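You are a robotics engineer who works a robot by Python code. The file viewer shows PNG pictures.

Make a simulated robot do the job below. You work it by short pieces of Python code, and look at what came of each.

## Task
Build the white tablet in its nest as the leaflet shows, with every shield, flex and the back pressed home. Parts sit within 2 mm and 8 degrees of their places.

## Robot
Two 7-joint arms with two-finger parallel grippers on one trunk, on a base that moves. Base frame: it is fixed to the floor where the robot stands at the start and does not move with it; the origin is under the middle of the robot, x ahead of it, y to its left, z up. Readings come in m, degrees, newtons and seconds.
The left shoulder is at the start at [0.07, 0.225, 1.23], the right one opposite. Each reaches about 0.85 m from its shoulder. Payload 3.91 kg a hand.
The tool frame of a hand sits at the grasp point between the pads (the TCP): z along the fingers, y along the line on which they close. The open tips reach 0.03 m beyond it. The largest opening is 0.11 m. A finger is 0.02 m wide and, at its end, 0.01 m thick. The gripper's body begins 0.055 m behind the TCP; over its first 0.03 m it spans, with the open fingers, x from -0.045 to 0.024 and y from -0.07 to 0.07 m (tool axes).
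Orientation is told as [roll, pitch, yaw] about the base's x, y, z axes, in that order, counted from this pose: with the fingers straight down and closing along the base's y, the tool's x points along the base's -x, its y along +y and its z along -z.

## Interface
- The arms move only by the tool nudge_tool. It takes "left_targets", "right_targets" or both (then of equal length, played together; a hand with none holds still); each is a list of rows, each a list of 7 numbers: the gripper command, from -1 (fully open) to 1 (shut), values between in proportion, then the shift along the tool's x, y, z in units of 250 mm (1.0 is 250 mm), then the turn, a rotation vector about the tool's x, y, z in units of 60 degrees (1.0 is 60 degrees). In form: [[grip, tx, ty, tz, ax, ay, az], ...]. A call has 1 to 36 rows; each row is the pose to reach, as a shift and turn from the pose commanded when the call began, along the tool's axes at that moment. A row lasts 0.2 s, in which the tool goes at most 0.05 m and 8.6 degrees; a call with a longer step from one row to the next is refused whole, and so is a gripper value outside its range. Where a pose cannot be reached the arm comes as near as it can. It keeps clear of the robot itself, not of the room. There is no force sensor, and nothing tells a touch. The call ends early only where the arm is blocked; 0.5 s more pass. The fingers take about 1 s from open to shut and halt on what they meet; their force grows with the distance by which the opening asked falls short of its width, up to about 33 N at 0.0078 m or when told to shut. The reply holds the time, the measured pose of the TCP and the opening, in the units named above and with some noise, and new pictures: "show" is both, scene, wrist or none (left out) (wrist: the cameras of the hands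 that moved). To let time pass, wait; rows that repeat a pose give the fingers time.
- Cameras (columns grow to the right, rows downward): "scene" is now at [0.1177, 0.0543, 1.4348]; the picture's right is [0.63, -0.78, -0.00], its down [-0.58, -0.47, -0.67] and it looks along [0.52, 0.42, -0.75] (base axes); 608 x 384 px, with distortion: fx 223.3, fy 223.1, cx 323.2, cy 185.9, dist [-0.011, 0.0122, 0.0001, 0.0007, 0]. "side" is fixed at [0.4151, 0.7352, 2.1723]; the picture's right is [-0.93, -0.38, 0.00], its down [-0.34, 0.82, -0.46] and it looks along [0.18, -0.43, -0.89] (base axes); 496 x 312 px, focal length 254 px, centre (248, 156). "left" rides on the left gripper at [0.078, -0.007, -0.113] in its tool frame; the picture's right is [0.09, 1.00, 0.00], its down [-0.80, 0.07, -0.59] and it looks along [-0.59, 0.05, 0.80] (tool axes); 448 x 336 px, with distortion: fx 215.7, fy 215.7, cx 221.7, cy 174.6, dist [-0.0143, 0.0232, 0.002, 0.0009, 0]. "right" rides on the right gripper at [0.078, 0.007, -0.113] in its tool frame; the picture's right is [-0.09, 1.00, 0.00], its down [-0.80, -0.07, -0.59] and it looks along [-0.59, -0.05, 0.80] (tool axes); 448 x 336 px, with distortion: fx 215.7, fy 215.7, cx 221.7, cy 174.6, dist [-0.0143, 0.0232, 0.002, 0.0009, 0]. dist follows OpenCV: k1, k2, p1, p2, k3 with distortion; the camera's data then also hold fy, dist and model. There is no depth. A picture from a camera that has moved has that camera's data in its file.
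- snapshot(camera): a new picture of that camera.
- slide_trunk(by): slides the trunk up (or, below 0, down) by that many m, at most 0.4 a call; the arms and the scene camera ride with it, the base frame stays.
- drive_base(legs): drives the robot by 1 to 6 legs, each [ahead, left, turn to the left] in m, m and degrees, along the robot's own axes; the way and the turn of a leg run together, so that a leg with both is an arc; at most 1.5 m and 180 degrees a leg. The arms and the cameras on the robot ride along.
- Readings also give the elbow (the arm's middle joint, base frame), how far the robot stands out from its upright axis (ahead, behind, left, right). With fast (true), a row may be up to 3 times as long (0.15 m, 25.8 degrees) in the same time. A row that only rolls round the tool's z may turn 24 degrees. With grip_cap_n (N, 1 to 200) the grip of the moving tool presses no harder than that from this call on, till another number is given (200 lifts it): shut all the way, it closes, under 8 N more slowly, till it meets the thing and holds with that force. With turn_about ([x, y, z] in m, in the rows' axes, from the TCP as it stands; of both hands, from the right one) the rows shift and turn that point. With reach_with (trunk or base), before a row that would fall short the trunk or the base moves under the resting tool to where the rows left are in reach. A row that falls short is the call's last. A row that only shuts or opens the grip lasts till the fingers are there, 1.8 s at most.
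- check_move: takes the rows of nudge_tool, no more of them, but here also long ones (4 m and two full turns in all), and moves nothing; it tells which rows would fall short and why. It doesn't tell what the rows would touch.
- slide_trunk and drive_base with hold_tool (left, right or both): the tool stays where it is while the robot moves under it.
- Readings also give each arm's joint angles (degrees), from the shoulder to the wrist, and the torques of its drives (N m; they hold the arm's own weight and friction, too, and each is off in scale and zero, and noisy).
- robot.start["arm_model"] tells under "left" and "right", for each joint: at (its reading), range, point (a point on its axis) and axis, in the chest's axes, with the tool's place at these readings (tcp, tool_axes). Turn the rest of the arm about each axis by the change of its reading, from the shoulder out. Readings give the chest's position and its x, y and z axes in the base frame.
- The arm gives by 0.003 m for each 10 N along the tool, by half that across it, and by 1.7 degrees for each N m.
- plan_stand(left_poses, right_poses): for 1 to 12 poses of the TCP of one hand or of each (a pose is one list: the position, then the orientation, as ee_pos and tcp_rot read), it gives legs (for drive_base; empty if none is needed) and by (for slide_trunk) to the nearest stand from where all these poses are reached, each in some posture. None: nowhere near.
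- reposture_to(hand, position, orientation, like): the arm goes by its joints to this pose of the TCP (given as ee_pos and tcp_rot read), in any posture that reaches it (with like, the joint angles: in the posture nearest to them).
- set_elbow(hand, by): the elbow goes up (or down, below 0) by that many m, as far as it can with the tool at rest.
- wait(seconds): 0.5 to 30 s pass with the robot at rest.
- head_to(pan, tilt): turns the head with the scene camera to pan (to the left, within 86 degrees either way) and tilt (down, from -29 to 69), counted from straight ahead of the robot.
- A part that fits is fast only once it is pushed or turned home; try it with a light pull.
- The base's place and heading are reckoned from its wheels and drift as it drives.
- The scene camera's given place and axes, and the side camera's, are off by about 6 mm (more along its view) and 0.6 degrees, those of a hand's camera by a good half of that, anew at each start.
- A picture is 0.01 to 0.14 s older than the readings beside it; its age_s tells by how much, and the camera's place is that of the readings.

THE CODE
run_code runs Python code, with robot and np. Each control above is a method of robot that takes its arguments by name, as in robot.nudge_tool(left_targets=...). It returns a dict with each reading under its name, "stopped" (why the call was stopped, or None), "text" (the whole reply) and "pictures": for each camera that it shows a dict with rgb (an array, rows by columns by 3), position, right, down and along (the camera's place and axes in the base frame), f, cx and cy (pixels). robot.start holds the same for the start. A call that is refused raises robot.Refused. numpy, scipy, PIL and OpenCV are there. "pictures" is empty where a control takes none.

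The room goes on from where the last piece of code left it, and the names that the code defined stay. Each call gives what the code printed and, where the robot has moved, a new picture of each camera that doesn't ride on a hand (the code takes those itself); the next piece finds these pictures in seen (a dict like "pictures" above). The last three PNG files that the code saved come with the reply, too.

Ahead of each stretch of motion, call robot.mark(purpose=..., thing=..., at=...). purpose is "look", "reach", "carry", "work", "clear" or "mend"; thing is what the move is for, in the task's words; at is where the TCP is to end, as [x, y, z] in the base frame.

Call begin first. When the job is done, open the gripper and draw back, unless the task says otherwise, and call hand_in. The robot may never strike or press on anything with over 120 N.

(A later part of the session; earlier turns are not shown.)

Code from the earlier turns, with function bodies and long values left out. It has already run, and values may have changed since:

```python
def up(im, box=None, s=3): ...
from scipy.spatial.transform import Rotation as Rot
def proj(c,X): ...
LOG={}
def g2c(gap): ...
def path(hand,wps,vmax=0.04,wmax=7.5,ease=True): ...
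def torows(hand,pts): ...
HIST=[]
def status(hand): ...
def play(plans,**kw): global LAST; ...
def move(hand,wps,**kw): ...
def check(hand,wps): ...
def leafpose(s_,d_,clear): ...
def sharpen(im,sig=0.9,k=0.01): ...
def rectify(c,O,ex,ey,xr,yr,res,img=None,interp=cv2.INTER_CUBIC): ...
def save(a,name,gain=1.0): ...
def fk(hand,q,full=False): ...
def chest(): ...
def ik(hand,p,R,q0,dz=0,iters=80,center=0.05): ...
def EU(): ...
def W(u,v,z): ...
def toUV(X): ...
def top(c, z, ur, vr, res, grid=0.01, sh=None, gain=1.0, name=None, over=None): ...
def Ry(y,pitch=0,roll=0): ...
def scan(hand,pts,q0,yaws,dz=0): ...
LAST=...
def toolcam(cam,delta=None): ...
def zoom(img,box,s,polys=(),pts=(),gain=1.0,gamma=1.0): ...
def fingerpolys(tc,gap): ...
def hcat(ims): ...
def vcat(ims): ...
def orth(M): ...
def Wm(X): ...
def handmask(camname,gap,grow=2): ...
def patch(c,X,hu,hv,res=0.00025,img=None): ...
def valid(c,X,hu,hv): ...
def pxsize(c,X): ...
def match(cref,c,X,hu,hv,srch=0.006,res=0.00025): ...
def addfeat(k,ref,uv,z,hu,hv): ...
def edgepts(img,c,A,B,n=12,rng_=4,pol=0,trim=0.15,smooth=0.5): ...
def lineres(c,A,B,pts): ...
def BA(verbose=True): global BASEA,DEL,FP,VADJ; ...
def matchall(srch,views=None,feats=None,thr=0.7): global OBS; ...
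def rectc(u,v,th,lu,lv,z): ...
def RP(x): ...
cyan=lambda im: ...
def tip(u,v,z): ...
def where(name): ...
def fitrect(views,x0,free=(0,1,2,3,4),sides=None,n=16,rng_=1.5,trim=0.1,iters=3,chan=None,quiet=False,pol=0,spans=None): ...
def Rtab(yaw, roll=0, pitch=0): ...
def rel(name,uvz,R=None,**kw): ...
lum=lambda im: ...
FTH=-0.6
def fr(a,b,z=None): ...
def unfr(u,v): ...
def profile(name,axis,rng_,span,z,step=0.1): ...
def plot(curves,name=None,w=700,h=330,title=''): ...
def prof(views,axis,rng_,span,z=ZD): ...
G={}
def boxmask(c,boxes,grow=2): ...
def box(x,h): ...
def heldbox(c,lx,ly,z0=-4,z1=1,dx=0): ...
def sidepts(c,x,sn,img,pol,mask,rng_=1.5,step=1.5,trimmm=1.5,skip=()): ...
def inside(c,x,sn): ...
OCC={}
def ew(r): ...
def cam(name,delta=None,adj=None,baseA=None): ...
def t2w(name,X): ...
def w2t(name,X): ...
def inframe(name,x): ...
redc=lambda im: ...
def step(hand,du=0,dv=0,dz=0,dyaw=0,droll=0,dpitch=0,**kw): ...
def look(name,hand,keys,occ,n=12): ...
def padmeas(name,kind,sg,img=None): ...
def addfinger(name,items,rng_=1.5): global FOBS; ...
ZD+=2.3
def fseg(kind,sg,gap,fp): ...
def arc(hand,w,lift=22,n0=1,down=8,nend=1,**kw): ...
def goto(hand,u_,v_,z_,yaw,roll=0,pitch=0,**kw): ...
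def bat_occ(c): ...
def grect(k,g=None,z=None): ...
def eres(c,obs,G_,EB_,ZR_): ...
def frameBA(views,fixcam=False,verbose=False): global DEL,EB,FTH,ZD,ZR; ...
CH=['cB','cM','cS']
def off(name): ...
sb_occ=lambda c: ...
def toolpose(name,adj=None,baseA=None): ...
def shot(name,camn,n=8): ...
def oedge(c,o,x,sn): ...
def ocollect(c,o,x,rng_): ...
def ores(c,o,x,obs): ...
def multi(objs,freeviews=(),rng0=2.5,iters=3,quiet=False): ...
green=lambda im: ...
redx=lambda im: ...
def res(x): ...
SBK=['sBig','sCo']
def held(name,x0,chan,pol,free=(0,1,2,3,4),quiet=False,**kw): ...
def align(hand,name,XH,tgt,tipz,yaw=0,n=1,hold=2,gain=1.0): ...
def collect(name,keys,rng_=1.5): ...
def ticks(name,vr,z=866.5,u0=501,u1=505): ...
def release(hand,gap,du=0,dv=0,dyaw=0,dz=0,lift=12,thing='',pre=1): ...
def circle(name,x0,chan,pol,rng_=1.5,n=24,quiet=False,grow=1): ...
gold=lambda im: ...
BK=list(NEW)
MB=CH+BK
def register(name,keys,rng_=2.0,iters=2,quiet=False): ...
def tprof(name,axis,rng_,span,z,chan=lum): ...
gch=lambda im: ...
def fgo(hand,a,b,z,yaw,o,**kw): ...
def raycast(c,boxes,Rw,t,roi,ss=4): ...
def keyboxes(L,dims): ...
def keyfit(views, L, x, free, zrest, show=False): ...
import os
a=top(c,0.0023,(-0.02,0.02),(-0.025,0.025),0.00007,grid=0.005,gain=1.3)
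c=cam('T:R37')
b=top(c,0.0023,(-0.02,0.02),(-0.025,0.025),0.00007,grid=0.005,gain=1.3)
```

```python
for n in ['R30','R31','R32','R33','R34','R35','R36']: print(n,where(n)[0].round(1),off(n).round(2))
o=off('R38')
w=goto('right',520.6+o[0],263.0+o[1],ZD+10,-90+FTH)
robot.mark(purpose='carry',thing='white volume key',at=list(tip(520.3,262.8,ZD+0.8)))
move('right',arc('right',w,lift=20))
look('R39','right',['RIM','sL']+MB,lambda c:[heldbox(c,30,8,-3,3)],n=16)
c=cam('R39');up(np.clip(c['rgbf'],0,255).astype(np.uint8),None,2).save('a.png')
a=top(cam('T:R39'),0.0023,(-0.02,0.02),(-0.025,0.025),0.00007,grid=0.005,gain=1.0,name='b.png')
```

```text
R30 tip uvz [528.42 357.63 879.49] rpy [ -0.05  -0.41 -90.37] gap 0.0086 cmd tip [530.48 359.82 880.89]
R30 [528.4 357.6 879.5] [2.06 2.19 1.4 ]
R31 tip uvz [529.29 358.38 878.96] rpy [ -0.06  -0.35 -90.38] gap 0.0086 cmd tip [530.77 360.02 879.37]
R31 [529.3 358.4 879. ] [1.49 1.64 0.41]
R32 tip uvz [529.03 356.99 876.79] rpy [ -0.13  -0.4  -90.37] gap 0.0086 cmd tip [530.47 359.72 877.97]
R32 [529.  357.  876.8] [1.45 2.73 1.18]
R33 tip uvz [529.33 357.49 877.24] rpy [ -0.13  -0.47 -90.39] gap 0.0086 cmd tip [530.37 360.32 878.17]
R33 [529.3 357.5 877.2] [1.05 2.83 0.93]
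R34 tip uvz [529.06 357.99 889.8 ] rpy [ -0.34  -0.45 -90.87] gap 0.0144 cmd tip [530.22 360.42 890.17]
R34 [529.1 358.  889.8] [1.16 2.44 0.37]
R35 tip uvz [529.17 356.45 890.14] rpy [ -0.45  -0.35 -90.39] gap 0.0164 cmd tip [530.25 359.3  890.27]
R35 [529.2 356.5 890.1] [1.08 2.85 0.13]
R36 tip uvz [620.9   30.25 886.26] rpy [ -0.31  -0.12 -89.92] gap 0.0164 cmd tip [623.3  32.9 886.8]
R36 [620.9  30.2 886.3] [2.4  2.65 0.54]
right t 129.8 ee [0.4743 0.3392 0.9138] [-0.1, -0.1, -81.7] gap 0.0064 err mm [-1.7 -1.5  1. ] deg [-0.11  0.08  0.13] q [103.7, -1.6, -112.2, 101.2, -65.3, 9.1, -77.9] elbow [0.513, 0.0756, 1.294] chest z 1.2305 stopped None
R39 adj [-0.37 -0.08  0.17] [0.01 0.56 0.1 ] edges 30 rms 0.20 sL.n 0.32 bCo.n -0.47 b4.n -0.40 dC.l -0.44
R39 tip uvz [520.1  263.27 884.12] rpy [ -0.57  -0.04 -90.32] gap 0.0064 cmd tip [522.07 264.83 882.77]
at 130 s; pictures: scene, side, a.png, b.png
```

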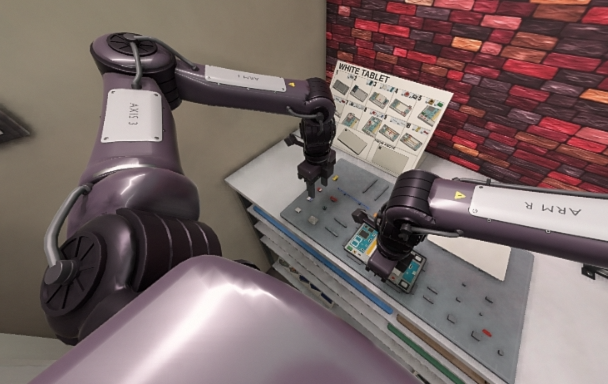

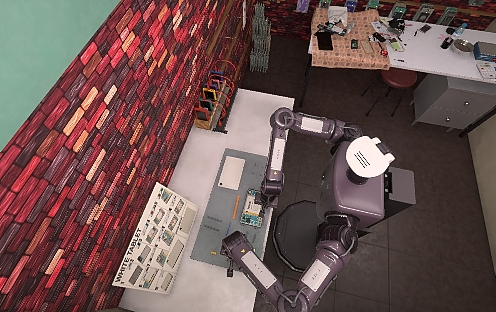

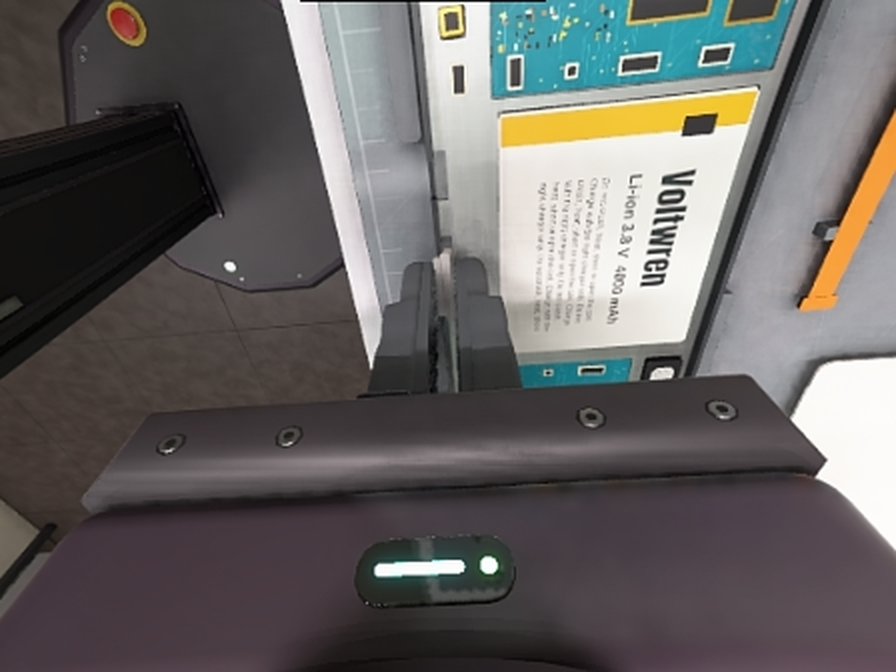

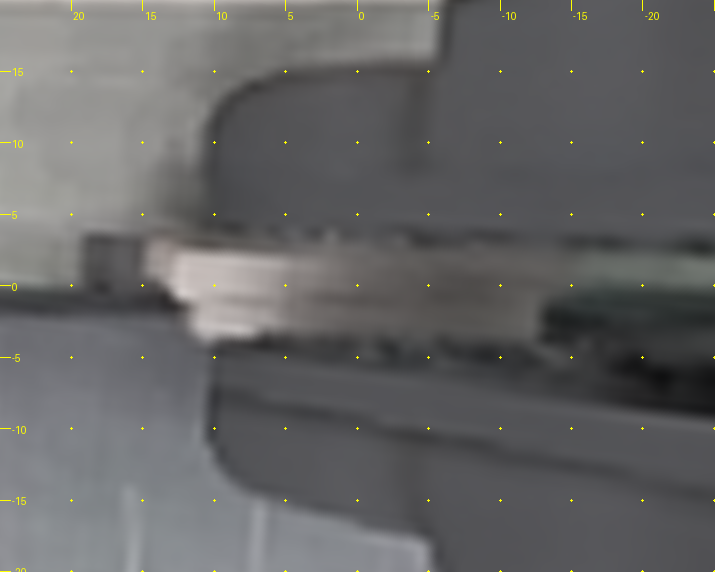

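```python
ims=[]
for n in ['R37','R38','R39']:
    c=cam(n);ims.append(zoom(c['rgbf'],(208,114,238,166),14,gain=1.1))
hcat(ims).save('a.png')
cs=[tprof('T:'+n,'u',(-6,6),sp,2.6) for n in ['R37','R38','R39'] for sp in [(8,11)]]
cs2=[tprof('T:'+n,'u',(-6,6),sp,2.6) for n in ['R37','R38','R39'] for sp in [(14,14.6)]]
cs3=[tprof('T:'+n,'u',(-6,6),sp,2.6) for n in ['R37','R38','R39'] for sp in [(12.3,12.9)]]
vcat([plot(cs),plot(cs3),plot(cs2)]).save('b.png')
```

```text
at 130 s; pictures: a.png, b.png
```

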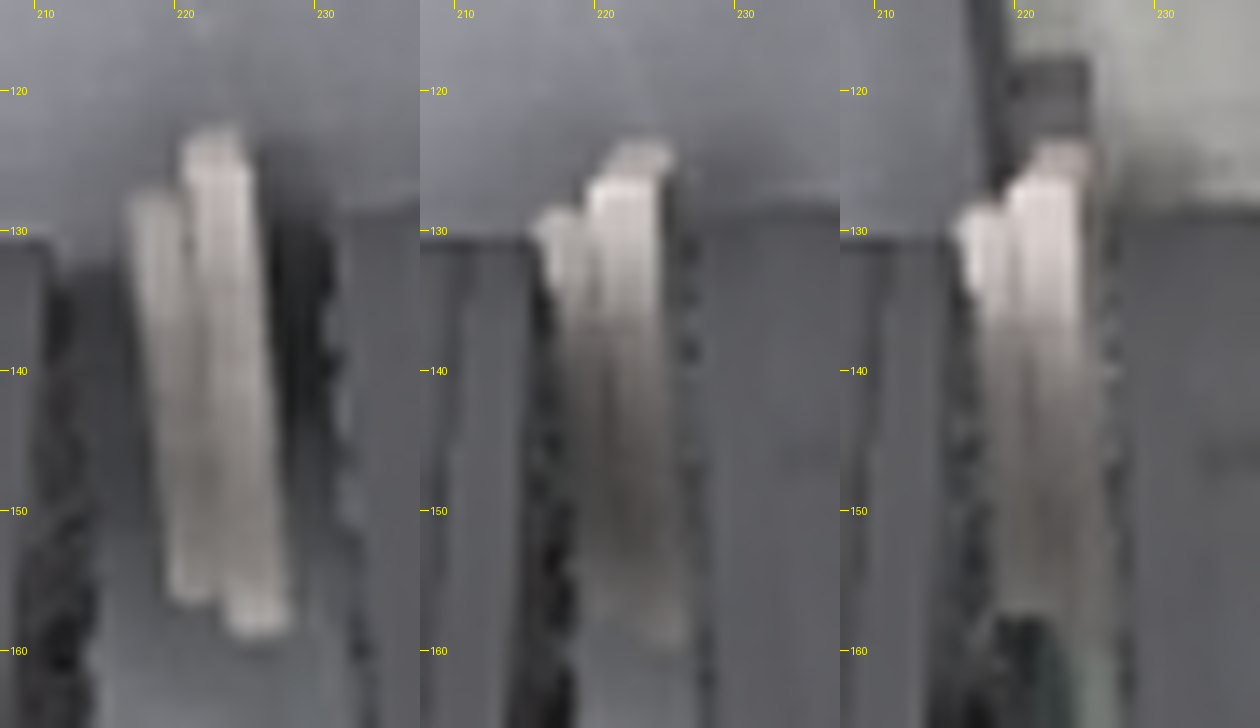

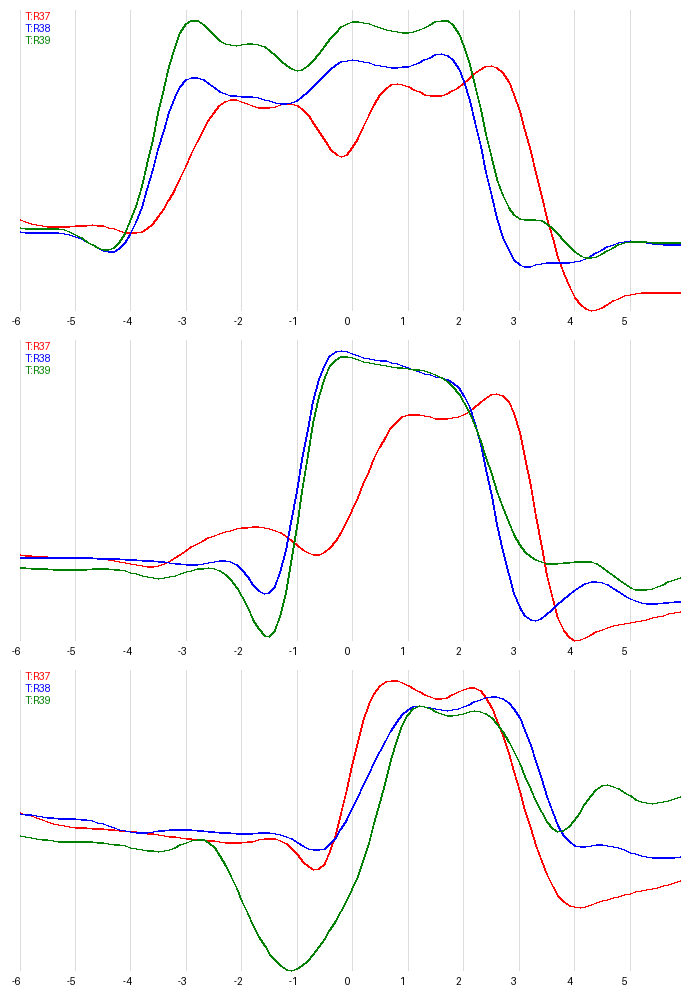

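```python
cs=[tprof('T:R39','v',(-18,18),sp,2.6) for sp in [(0.2,1.6),(-3,-1.8)]]+[tprof('T:R37','v',(-18,18),sp,2.3) for sp in [(1,2.5),(-2.3,-1)]]
p1=plot(cs,w=1300)
cs=[tprof('R39','v',(272,312),sp,z) for sp,z in [((521,522.6),ZD),((518,519),ZD+4.3)]]
p2=plot(cs,w=1300)
cs=[tprof('R39','u',(514,527),sp,z) for sp,z in [((274.8,276.3),ZD),((280,288),ZD+4.3),((294,304),ZD)]]
p3=plot(cs,w=1300)
vcat([p1,p2,p3]).save('a.png')
top(cam('R39'),ZD/1e3,(0.510,0.535),(0.245,0.315),0.00005,grid=0.005,name='b.png',gain=1.2)
```

```text
at 130 s; pictures: a.png, b.png
```

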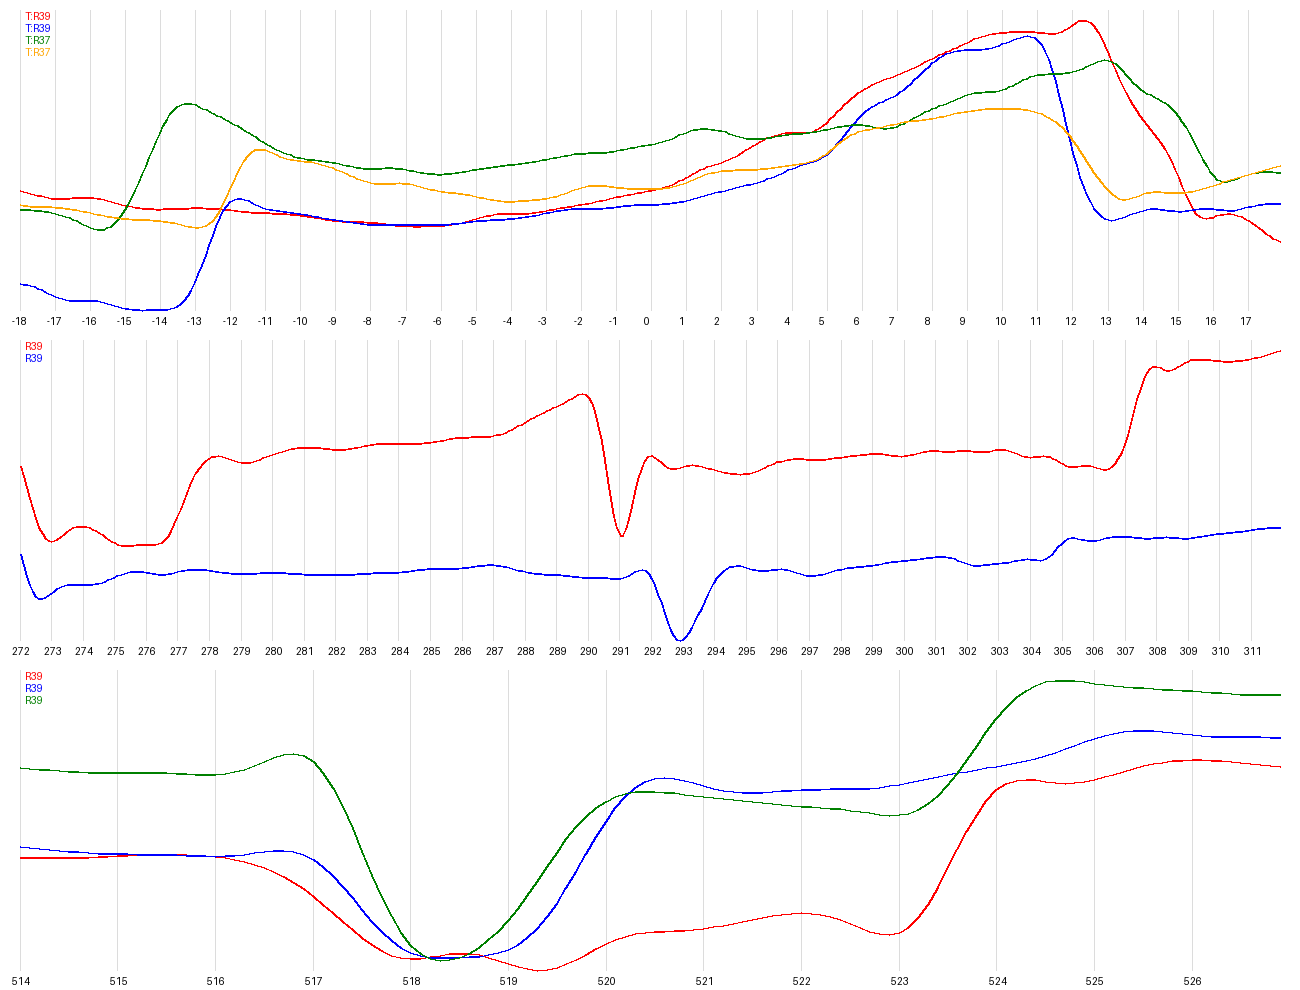

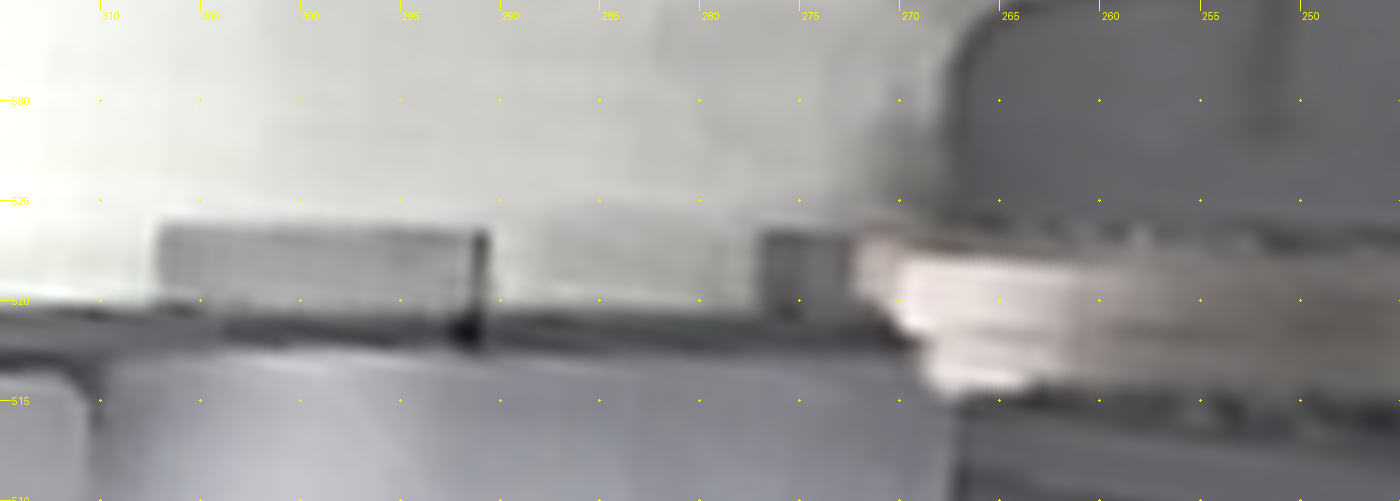

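```python
move('right',[step('right',0.6,0.25,-5.3,-0.15,n=2,hold=1)])
look('R40','right',['RIM','sL']+MB,lambda c:[heldbox(c,30,8,-3,3)],n=12);print(off('R40'))
top(cam('R40'),ZD/1e3,(0.510,0.535),(0.245,0.315),0.00005,grid=0.005,name='b.png',gain=1.2)
```

```text
right t 130.5 ee [0.4764 0.338  0.9066] [-0.1, -0.1, -81.7] gap 0.0064 err mm [-0.2 -3.1 -0.9] deg [-0.11  0.08  0.28] q [103.1, -1.8, -112.9, 100.6, -64.8, 8.6, -78.3] elbow [0.5124, 0.0782, 1.2907] chest z 1.2305 stopped None
R40 adj [-0.22  0.66  0.44] [0.05 0.33 0.12] edges 27 rms 0.18 sL.f -0.35 bCo.n -0.54 b4.n -0.55 dC.n -0.43 dC.l -0.75
R40 tip uvz [521.49 262.65 877.62] rpy [ -0.34  -0.02 -90.34] gap 0.0064 cmd tip [522.67 265.08 877.47]
[ 1.17970864  2.42487059 -0.15440614]
at 131 s; pictures: scene, side, b.png
```

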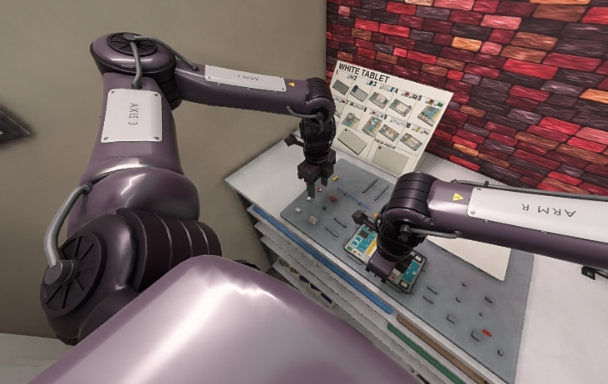

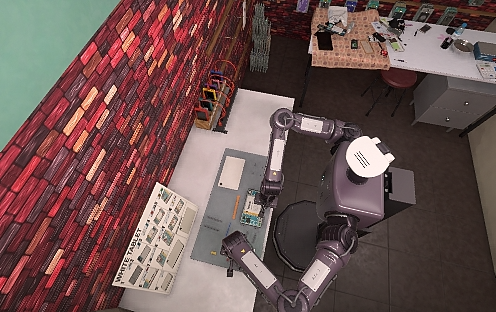

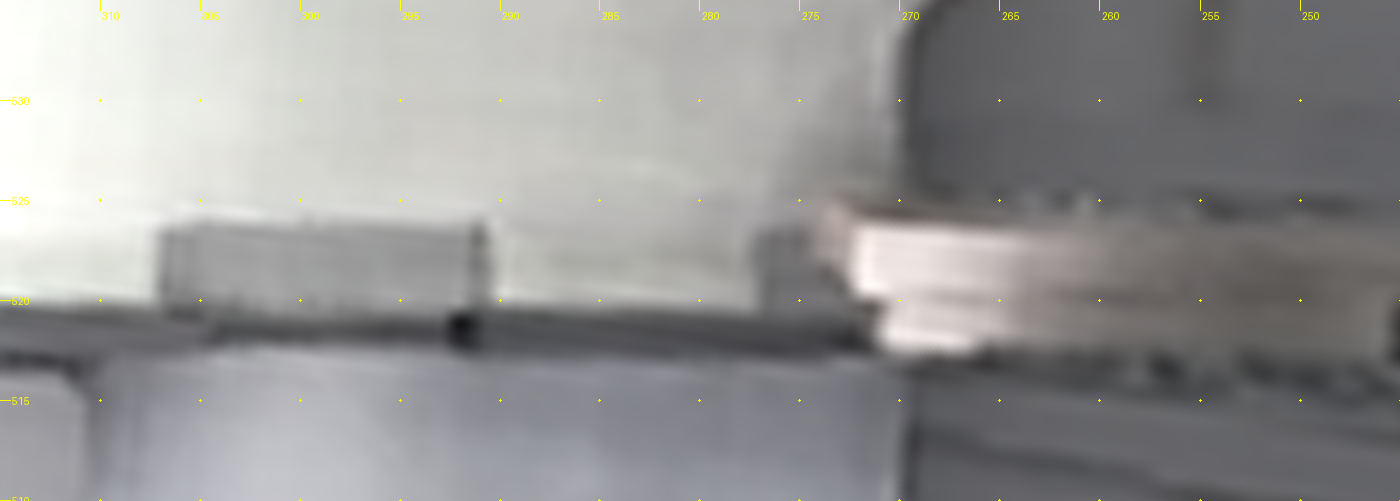

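```python
move('right',[step('right',-0.5,0.7,-0.2,-0.1,n=1,hold=1)])
look('R41','right',['RIM','sL']+MB,lambda c:[heldbox(c,30,8,-3,3)],n=12);print(off('R41'))
top(cam('R41'),ZD/1e3,(0.510,0.535),(0.240,0.310),0.00005,grid=0.005,name='b.png',gain=1.2)
print(LAST.keys())
```

```text
right t 131.0 ee [0.475  0.3389 0.9082] [-0.3, -0.2, -82.3] gap 0.0064 err mm [-1.  -2.8  0.9] deg [-0.24  0.27 -0.22] q [103.0, -2.0, -112.7, 100.4, -65.0, 8.7, -77.8] elbow [0.5152, 0.0781, 1.2866] chest z 1.2305 stopped None
R41 adj [ 0.06 -0.18  0.27] [-0.03  0.38  0.12] edges 30 rms 0.21 dC.n -0.32 dC.l -0.51
R41 tip uvz [521.13 263.9  878.13] rpy [ -0.5   -0.11 -90.84] gap 0.0064 cmd tip [522.17 265.78 877.27]
[ 1.03651657  1.88119743 -0.8575886 ]
dict_keys(['stopped', 'text', 'clock', 'left_ee_pos', 'left_tcp_rot', 'left_finger_gap', 'left_joint angles', 'left_joint torques', 'left_elbow', 'right_ee_pos', 'right_tcp_rot', 'right_finger_gap', 'right_joint angles', 'right_joint torques', 'right_elbow', "right joints allow a turn about the tool's z of", 'trunk travel left (down, up)', 'robot x, y, heading', 'stands out', 'chest position', 'chest axes', 'head pan, tilt', 'pictures'])
at 131 s; pictures: scene, side, b.png
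```

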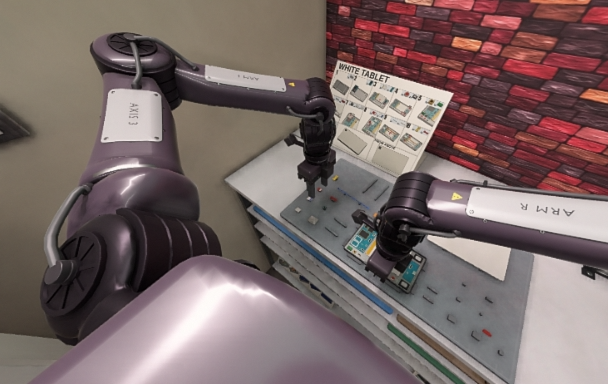

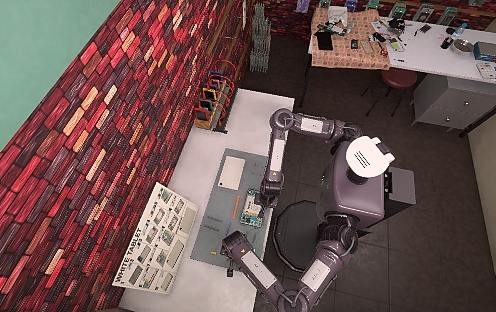

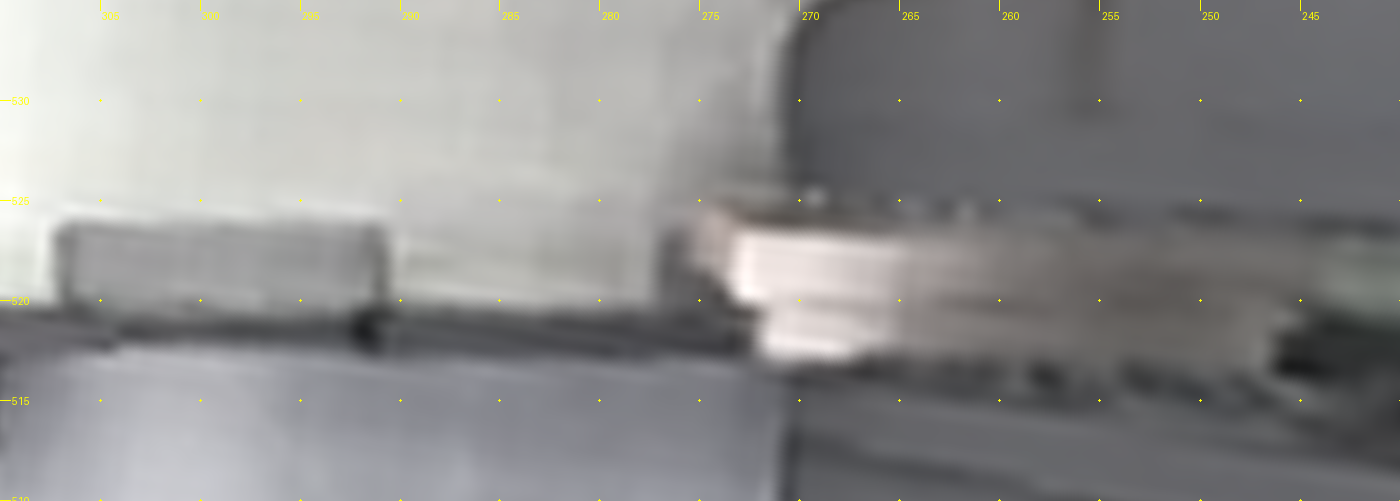

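```python
move('right',[step('right',-0.3,0.1,-3.3,0.1,n=2,hold=1)])
look('R42','right',['RIM','sL']+MB,lambda c:[heldbox(c,30,8,-3,3)],n=12);print(off('R42'))
top(cam('R42'),ZD/1e3,(0.510,0.535),(0.240,0.310),0.00005,grid=0.005,name='b.png',gain=1.2)
for h in HIST[-4:]: print(h[4]['right_joint torques'])
```

```text
right t 131.8 ee [0.4764 0.3399 0.9037] [-0.3, -0.2, -82.3] gap 0.0062 err mm [ 0.8 -1.9 -0.3] deg [-0.24  0.27 -0.32] q [102.7, -2.1, -113.0, 100.3, -64.8, 8.4, -77.8] elbow [0.515, 0.0789, 1.2895] chest z 1.2305 stopped None
R42 adj [-0.23 -0.05  1.23] [0.01 0.35 0.12] edges 30 rms 0.21 bCo.n -0.43 b4.r -0.35 b4.n -0.43 dC.n -0.37 dC.l -0.43
R42 tip uvz [520.61 263.63 875.06] rpy [ -0.52  -0.13 -90.81] gap 0.0062 cmd tip [521.87 265.88 873.97]
[ 1.25684548  2.24919239 -1.09175796]
[12.99, 2.96, 5.91, -0.75, 0.09, -0.07, 0.04]
[12.63, 1.74, 5.95, -0.82, 0.09, -0.05, 0.02]
[12.56, 1.5, 5.78, -1.14, -0.02, 0.02, 0.06]
[12.25, 1.1, 5.59, -1.05, 0.08, 0.05, 0.0]
at 132 s; pictures: scene, side, b.png
```

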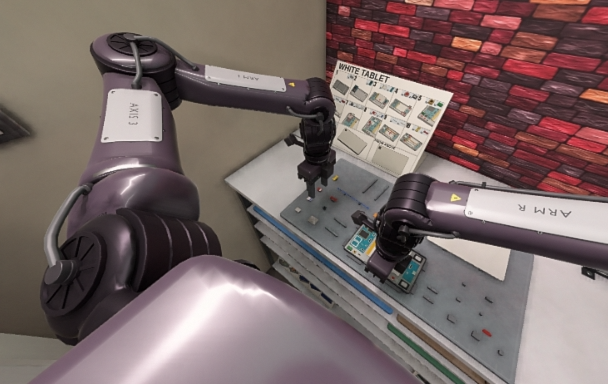

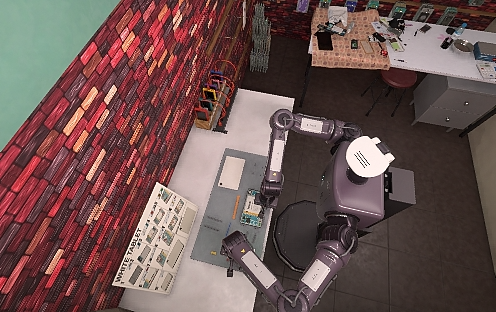

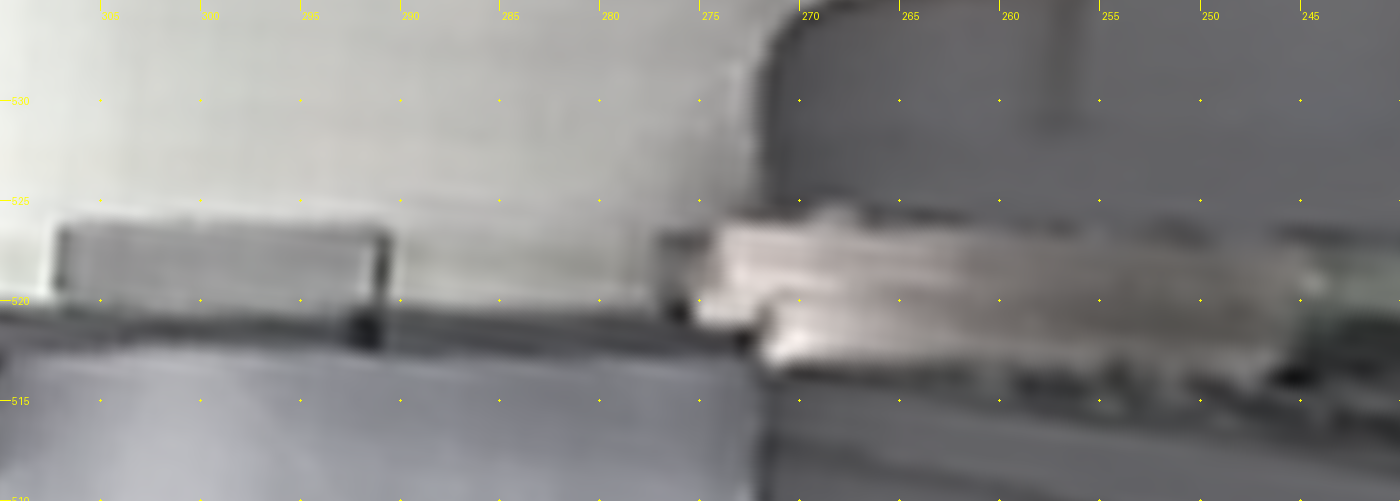

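```python
ims=[]
for n in ['R41','R42']:
    c=cam(n);ims.append(zoom(c['rgbf'],(204,78,240,166),11,gain=1.3))
hcat(ims).save('a.png')
vcat([top(cam('T:'+n),0.0026,(-0.008,0.008),(-0.02,0.02),0.00004,grid=0.005,gain=1.3) for n in ['R41','R42']]).save('b.png')
for k in LOG:
    try:
        c=cam(k);print(k,c['cam'],(toUV(c['position'])*1e3).round(0),end=' | ')
    except Exception as e: pass
```

```text
B_left left [ 424.  572. 1297.] | B_right right [ 384.  247. 1324.] | leaf1 left [ 794.  640. 1105.] | leaf2 left [ 810.  427. 1108.] | leaf3 left [ 768.  423. 1037.] | leaf4 left [ 768.  625. 1035.] | leaf5 left [ 618.  539. 1139.] | R1 right [ 576.  354. 1089.] | R2 right [ 565.  205. 1080.] | L1 left [ 564.  487. 1103.] | A_left left [ 316.  329. 1293.] | A_right right [ 228.   14. 1325.] | L2 left [ 564.  499. 1029.] | L3 left [ 562.  500. 1014.] | L4 left [ 561.  500. 1013.] | L5 left [ 575.  421. 1022.] | L6 left [ 572.  420. 1017.] | L7 left [ 571.  420. 1018.] | L8 left [ 572.  421. 1018.] | L9 left [ 572.  423. 1017.] | L10 left [ 839.  408. 1034.] | L11 left [ 838.  406. 1018.] | L12 left [ 839.  405. 1019.] | L13 left [ 659.  275. 1024.] | R3 right [ 569.   89. 1066.] | L14 left [ 660.  275. 1017.] | L15 left [ 659.  275. 1014.] | L16 left [ 659.  274. 1014.] | L17 left [ 659.  275. 1014.] | L18 left [ 659.  275. 1027.] | R4 right [ 556.  215. 1035.] | L19 left [ 818.  301. 1031.] | R5 right [ 558.  217. 1018.] | R6 right [ 578.  276. 1023.] | R7 right [ 581.  275. 1018.] | R8 right [ 581.  275. 1031.] | R9 right [ 529.  163. 1035.] | R10 right [ 529.  164. 1022.] | R11 right [ 536.  276. 1025.] | R12 right [ 539.  277. 1023.] | R13 right [ 538.  277. 1022.] | R14 right [ 538.  278. 1034.] | L20 left [ 819.  301. 1030.] | L21 left [ 814.  302. 1011.] | R15 right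 [ 607.  -14. 1033.] | L22 left [ 814.  303. 1013.] | L23 left [ 608.  277. 1023.] | L24 left [ 609.  277. 1020.] | L25 left [ 607.  277. 1031.] | L26 left [ 604.  608. 1056.] | R16 right [ 608.  -14. 1021.] | R17 right [ 609.  -14. 1019.] | R18 right [ 609.  223. 1023.] | R19 right [ 608.  222. 1019.] | R20 right [ 608.  222. 1019.] | R21 right [ 609.  223. 1019.] | R22 right [ 609.  222. 1030.] | R23 right [ 658.   28. 1031.] | R24 right [ 656.   24. 1019.] | R25 right [ 610.  335. 1023.] | R26 right [ 610.  335. 1018.] | R27 right [ 610.  335. 1030.] | R28 right [ 578.  163. 1029.] | R29 right [ 579.  164. 1020.] | R30 right [ 535.  435. 1023.] | R31 right [ 536.  435. 1023.] | R32 right [ 536.  434. 1021.] | R33 right [ 536.  435. 1021.] | R34 right [ 537.  435. 1033.] | R34b right [ 537.  435. 1033.] | R35 right [ 537.  433. 1034.] | R36 right [ 627.  107. 1030.] | R37 right [ 628.  107. 1021.] | R38 right [ 629.  108. 1021.] | R39 right [ 528.  339. 1028.] | R40 right [ 529.  339. 1022.] | R41 right [ 529.  340. 1022.] | R42 right [ 529.  340. 1019.] |
at 132 s; pictures: a.png, b.png
```

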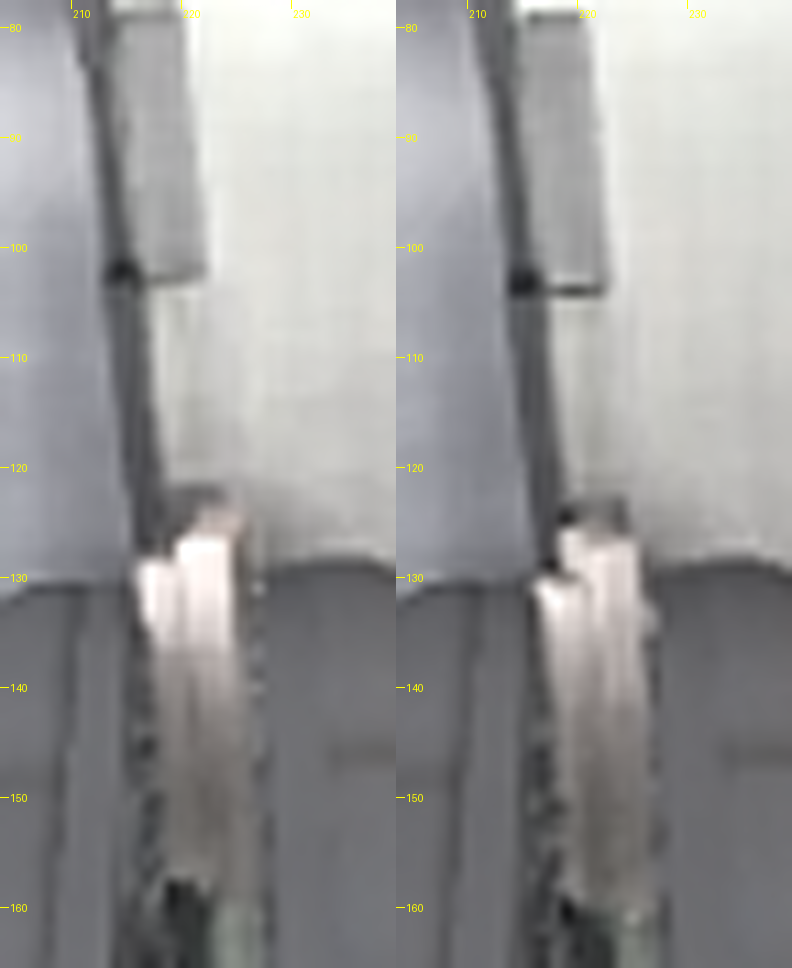

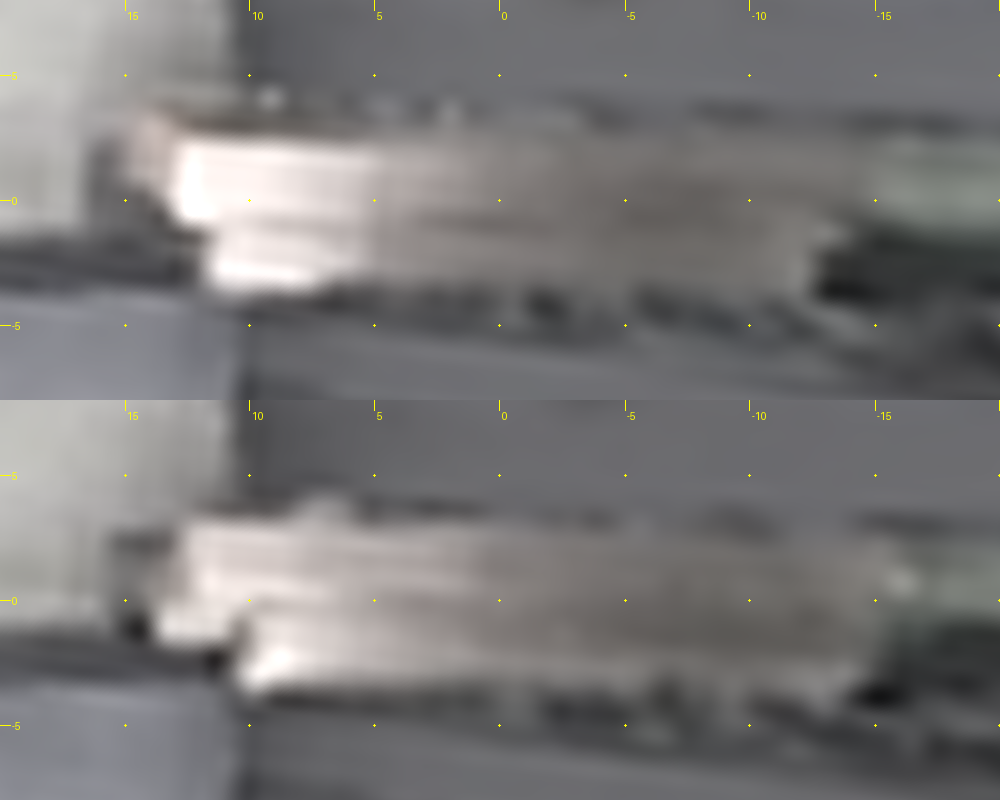

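```python
shot('R42b','right',30);OCC['R42b']=OCC['R42'];register('R42b',['RIM','sL']+MB);where('R42b')
def keywire(name,u,v,z,roll,L=28,dims=(3.4,3.1,4.3,0.4,1.5),yaw=0,pitch=0):
    # E (flange bottom edge on the button side) at u,v,z ; roll>0 button down ; button toward -u
    Rw=Rot.from_euler('ZXY',[180+yaw,pitch,roll],degrees=True).as_matrix();c=cam(name);out=[]
    for lo,hi in keyboxes(L,dims):
        for y in (lo[1],hi[1]):
            P=np.array([[lo[0],y,lo[2]],[hi[0],y,lo[2]],[hi[0],y,hi[2]],[lo[0],y,hi[2]],[lo[0],y,lo[2]]])@Rw.T+[u,v,z]
            out.append(proj(c,Wm(P/1e3)))
    return out
def slotwire(name):
    c=cam(name);o=[]
    for P in ([[519.75,277.2,ZD],[523.55,277.2,ZD],[523.3,248.5,ZD],[519.5,248.5,ZD]],[[517.4,285,ZD+4.3],[517.35,275.3,ZD+4.3],[519.7,275.3,ZD+4.3],[519.8,285,ZD+4.3]],[[517.1,240,ZD+4.3],[517.15,250.3,ZD+4.3],[519.5,250.3,ZD+4.3],[519.4,240,ZD+4.3]]):
        o.append(proj(c,Wm(np.array(P)/1e3)))
    return o
c=cam('R42b');bx=(210,116,234,168)
ims=[zoom(c['rgbf'],bx,17,gain=1.25),zoom(c['rgbf'],bx,17,gain=1.25,polys=slotwire('R42b')),
     zoom(c['rgbf'],bx,17,gain=1.25,polys=keywire('R42b',519.0,263.0,ZD+4.3,-28,yaw=-.8)),zoom(c['rgbf'],bx,17,gain=1.25,polys=keywire('R42b',519.0,262.7,ZD+2.8,-28,yaw=-.8))]
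hcat(ims).save('a.png')
np.set_printoptions(linewidth=200)
print(np.arange(213,229));
for y in range(120,135): print(y,lum(c['rgbf'])[y,213:229].round().astype(int))
```

```text
R42b adj [-0.23 -0.05  1.23] [0.01 0.35 0.12] edges 30 rms 0.21 bCo.n -0.43 b4.r -0.35 b4.n -0.43 dC.n -0.37 dC.l -0.43
R42b tip uvz [520.61 263.63 875.06] rpy [ -0.51  -0.13 -90.81] gap 0.0062 cmd tip [521.87 265.88 873.97]
[213 214 215 216 217 218 219 220 221 222 223 224 225 226 227 228]
120 [104 103 100  64  64  67 110 138 128 129 133 137 136 141 145 144]
121 [105 107 102  63  64  66 104 126 116 119 123 125 130 138 138 142]
122 [107 108 110  63  64  66  97 127 115 115 118 122 132 136 135 139]
123 [109 110 112  66  62  68  90  95  98 100  94  91 124 131 130 134]
124 [107 109 113  70  61  60  46  72  87  93  85  75 117 121 121 125]
125 [104 108 110  78  59  55  46  81 105 102  85  73 104 119 119 121]
126 [103 105 107  84  58  77 150 153 124 114 109  91 105 113 112 113]
127 [100 100 102  84  56  84 164 168 144 139 146 153 140 105 105 113]
128 [ 93  92  95  89  57  71 156 173 173 186 174 170 158  92  95 106]
129 [ 90  90  90  80  48  45 139 172 179 184 167 165 159  82  81  80]
130 [ 83  80  70  81 111  97 100 127 171 184 164 163 161  87  63  63]
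131 [ 65  65  62 108 186 165 153 160 148 182 161 161 160  87  61  64]
132 [ 69  69  62  68 166 204 182 176 153 181 159 159 156 108  71  64]
133 [ 73  73  65  53 138 187 175 171 155 171 148 148 150 131  98  68]
134 [ 76  75  69  54 120 167 166 161 151 164 145 140 143 124 107  71]
at 132 s; pictures: a.png
```

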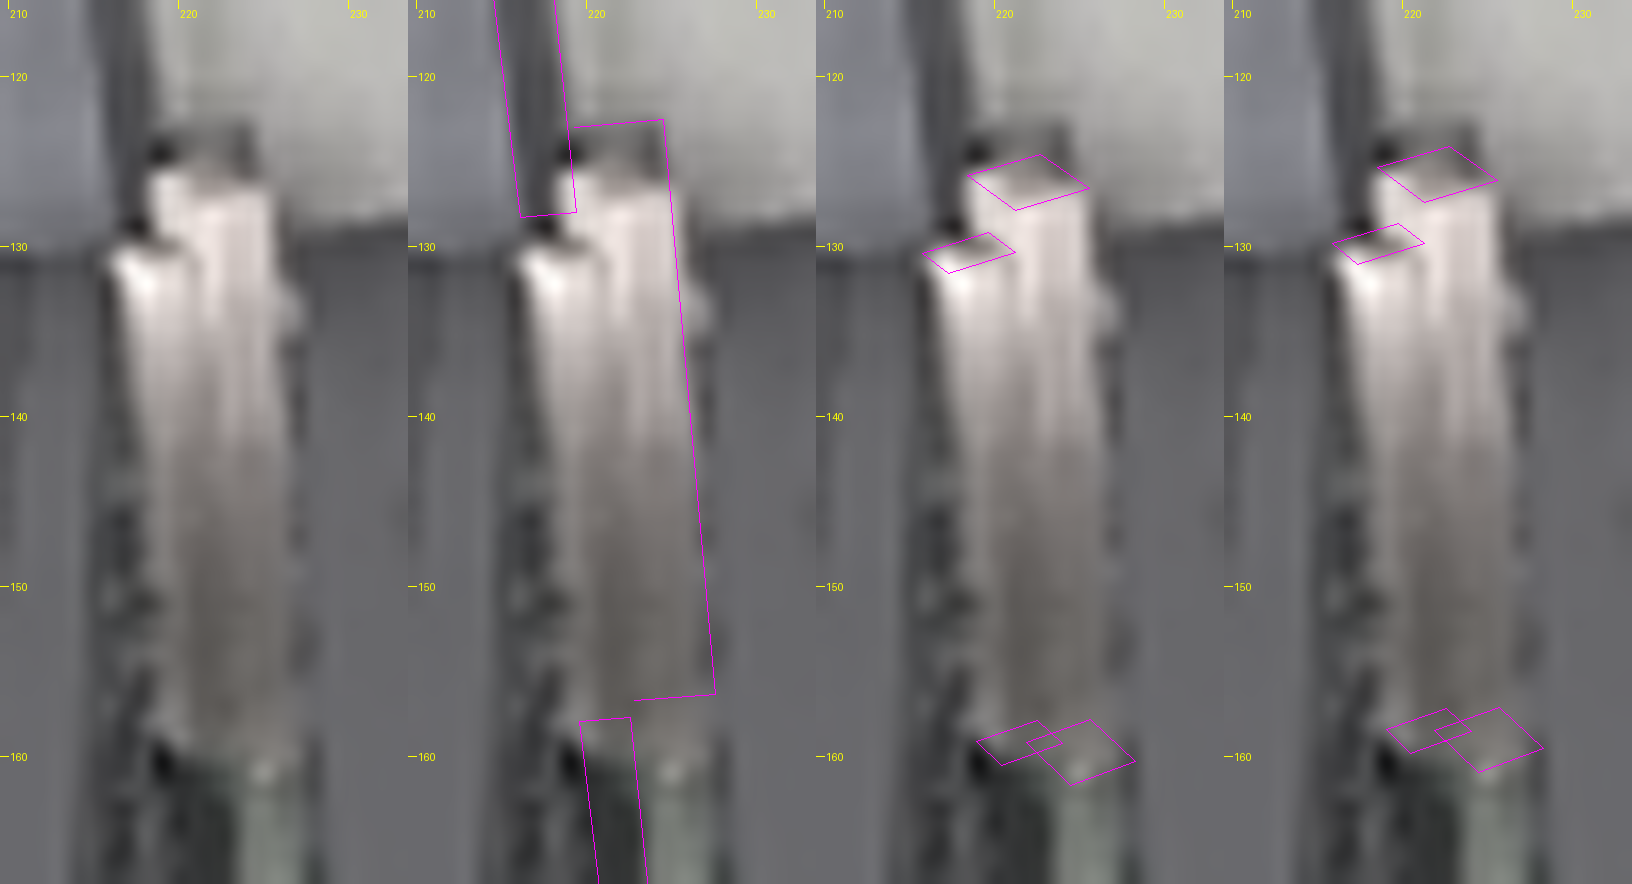

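```python
bx=(210,116,234,168)
def ov(n,*a,**k):
    c=cam(n);return zoom(c['rgbf'],bx,17,gain=1.25,polys=keywire(n,*a,**k)+(slotwire(n) if n not in('R37','R38') else []))
ims=[ov('R37',621.97+0.0,31.1,874.4,0,yaw=-.4),ov('R39',520.1+.5,263.27-.7,884.12-1.3,20,yaw=-.3),ov('R40',521.49+.5,262.65-.7,877.62-1.3,20,yaw=-.3),ov('R41',521.13+.5,263.9-.7,878.13-1.3,20,yaw=-.8)]
hcat(ims).save('a.png')
hcat([zoom(cam(n)['rgbf'],bx,17,gain=1.25) for n in ['R37','R39','R40','R41']]).save('b.png')
vcat([top(cam(n),(ZD+4.3)/1e3,(0.512,0.528),(0.240,0.315),0.00005,grid=0.005,gain=1.3) for n in ['R14','L18','R8','R35']]).save('s.png')
```

```text
at 132 s; pictures: a.png, b.png, s.png
```

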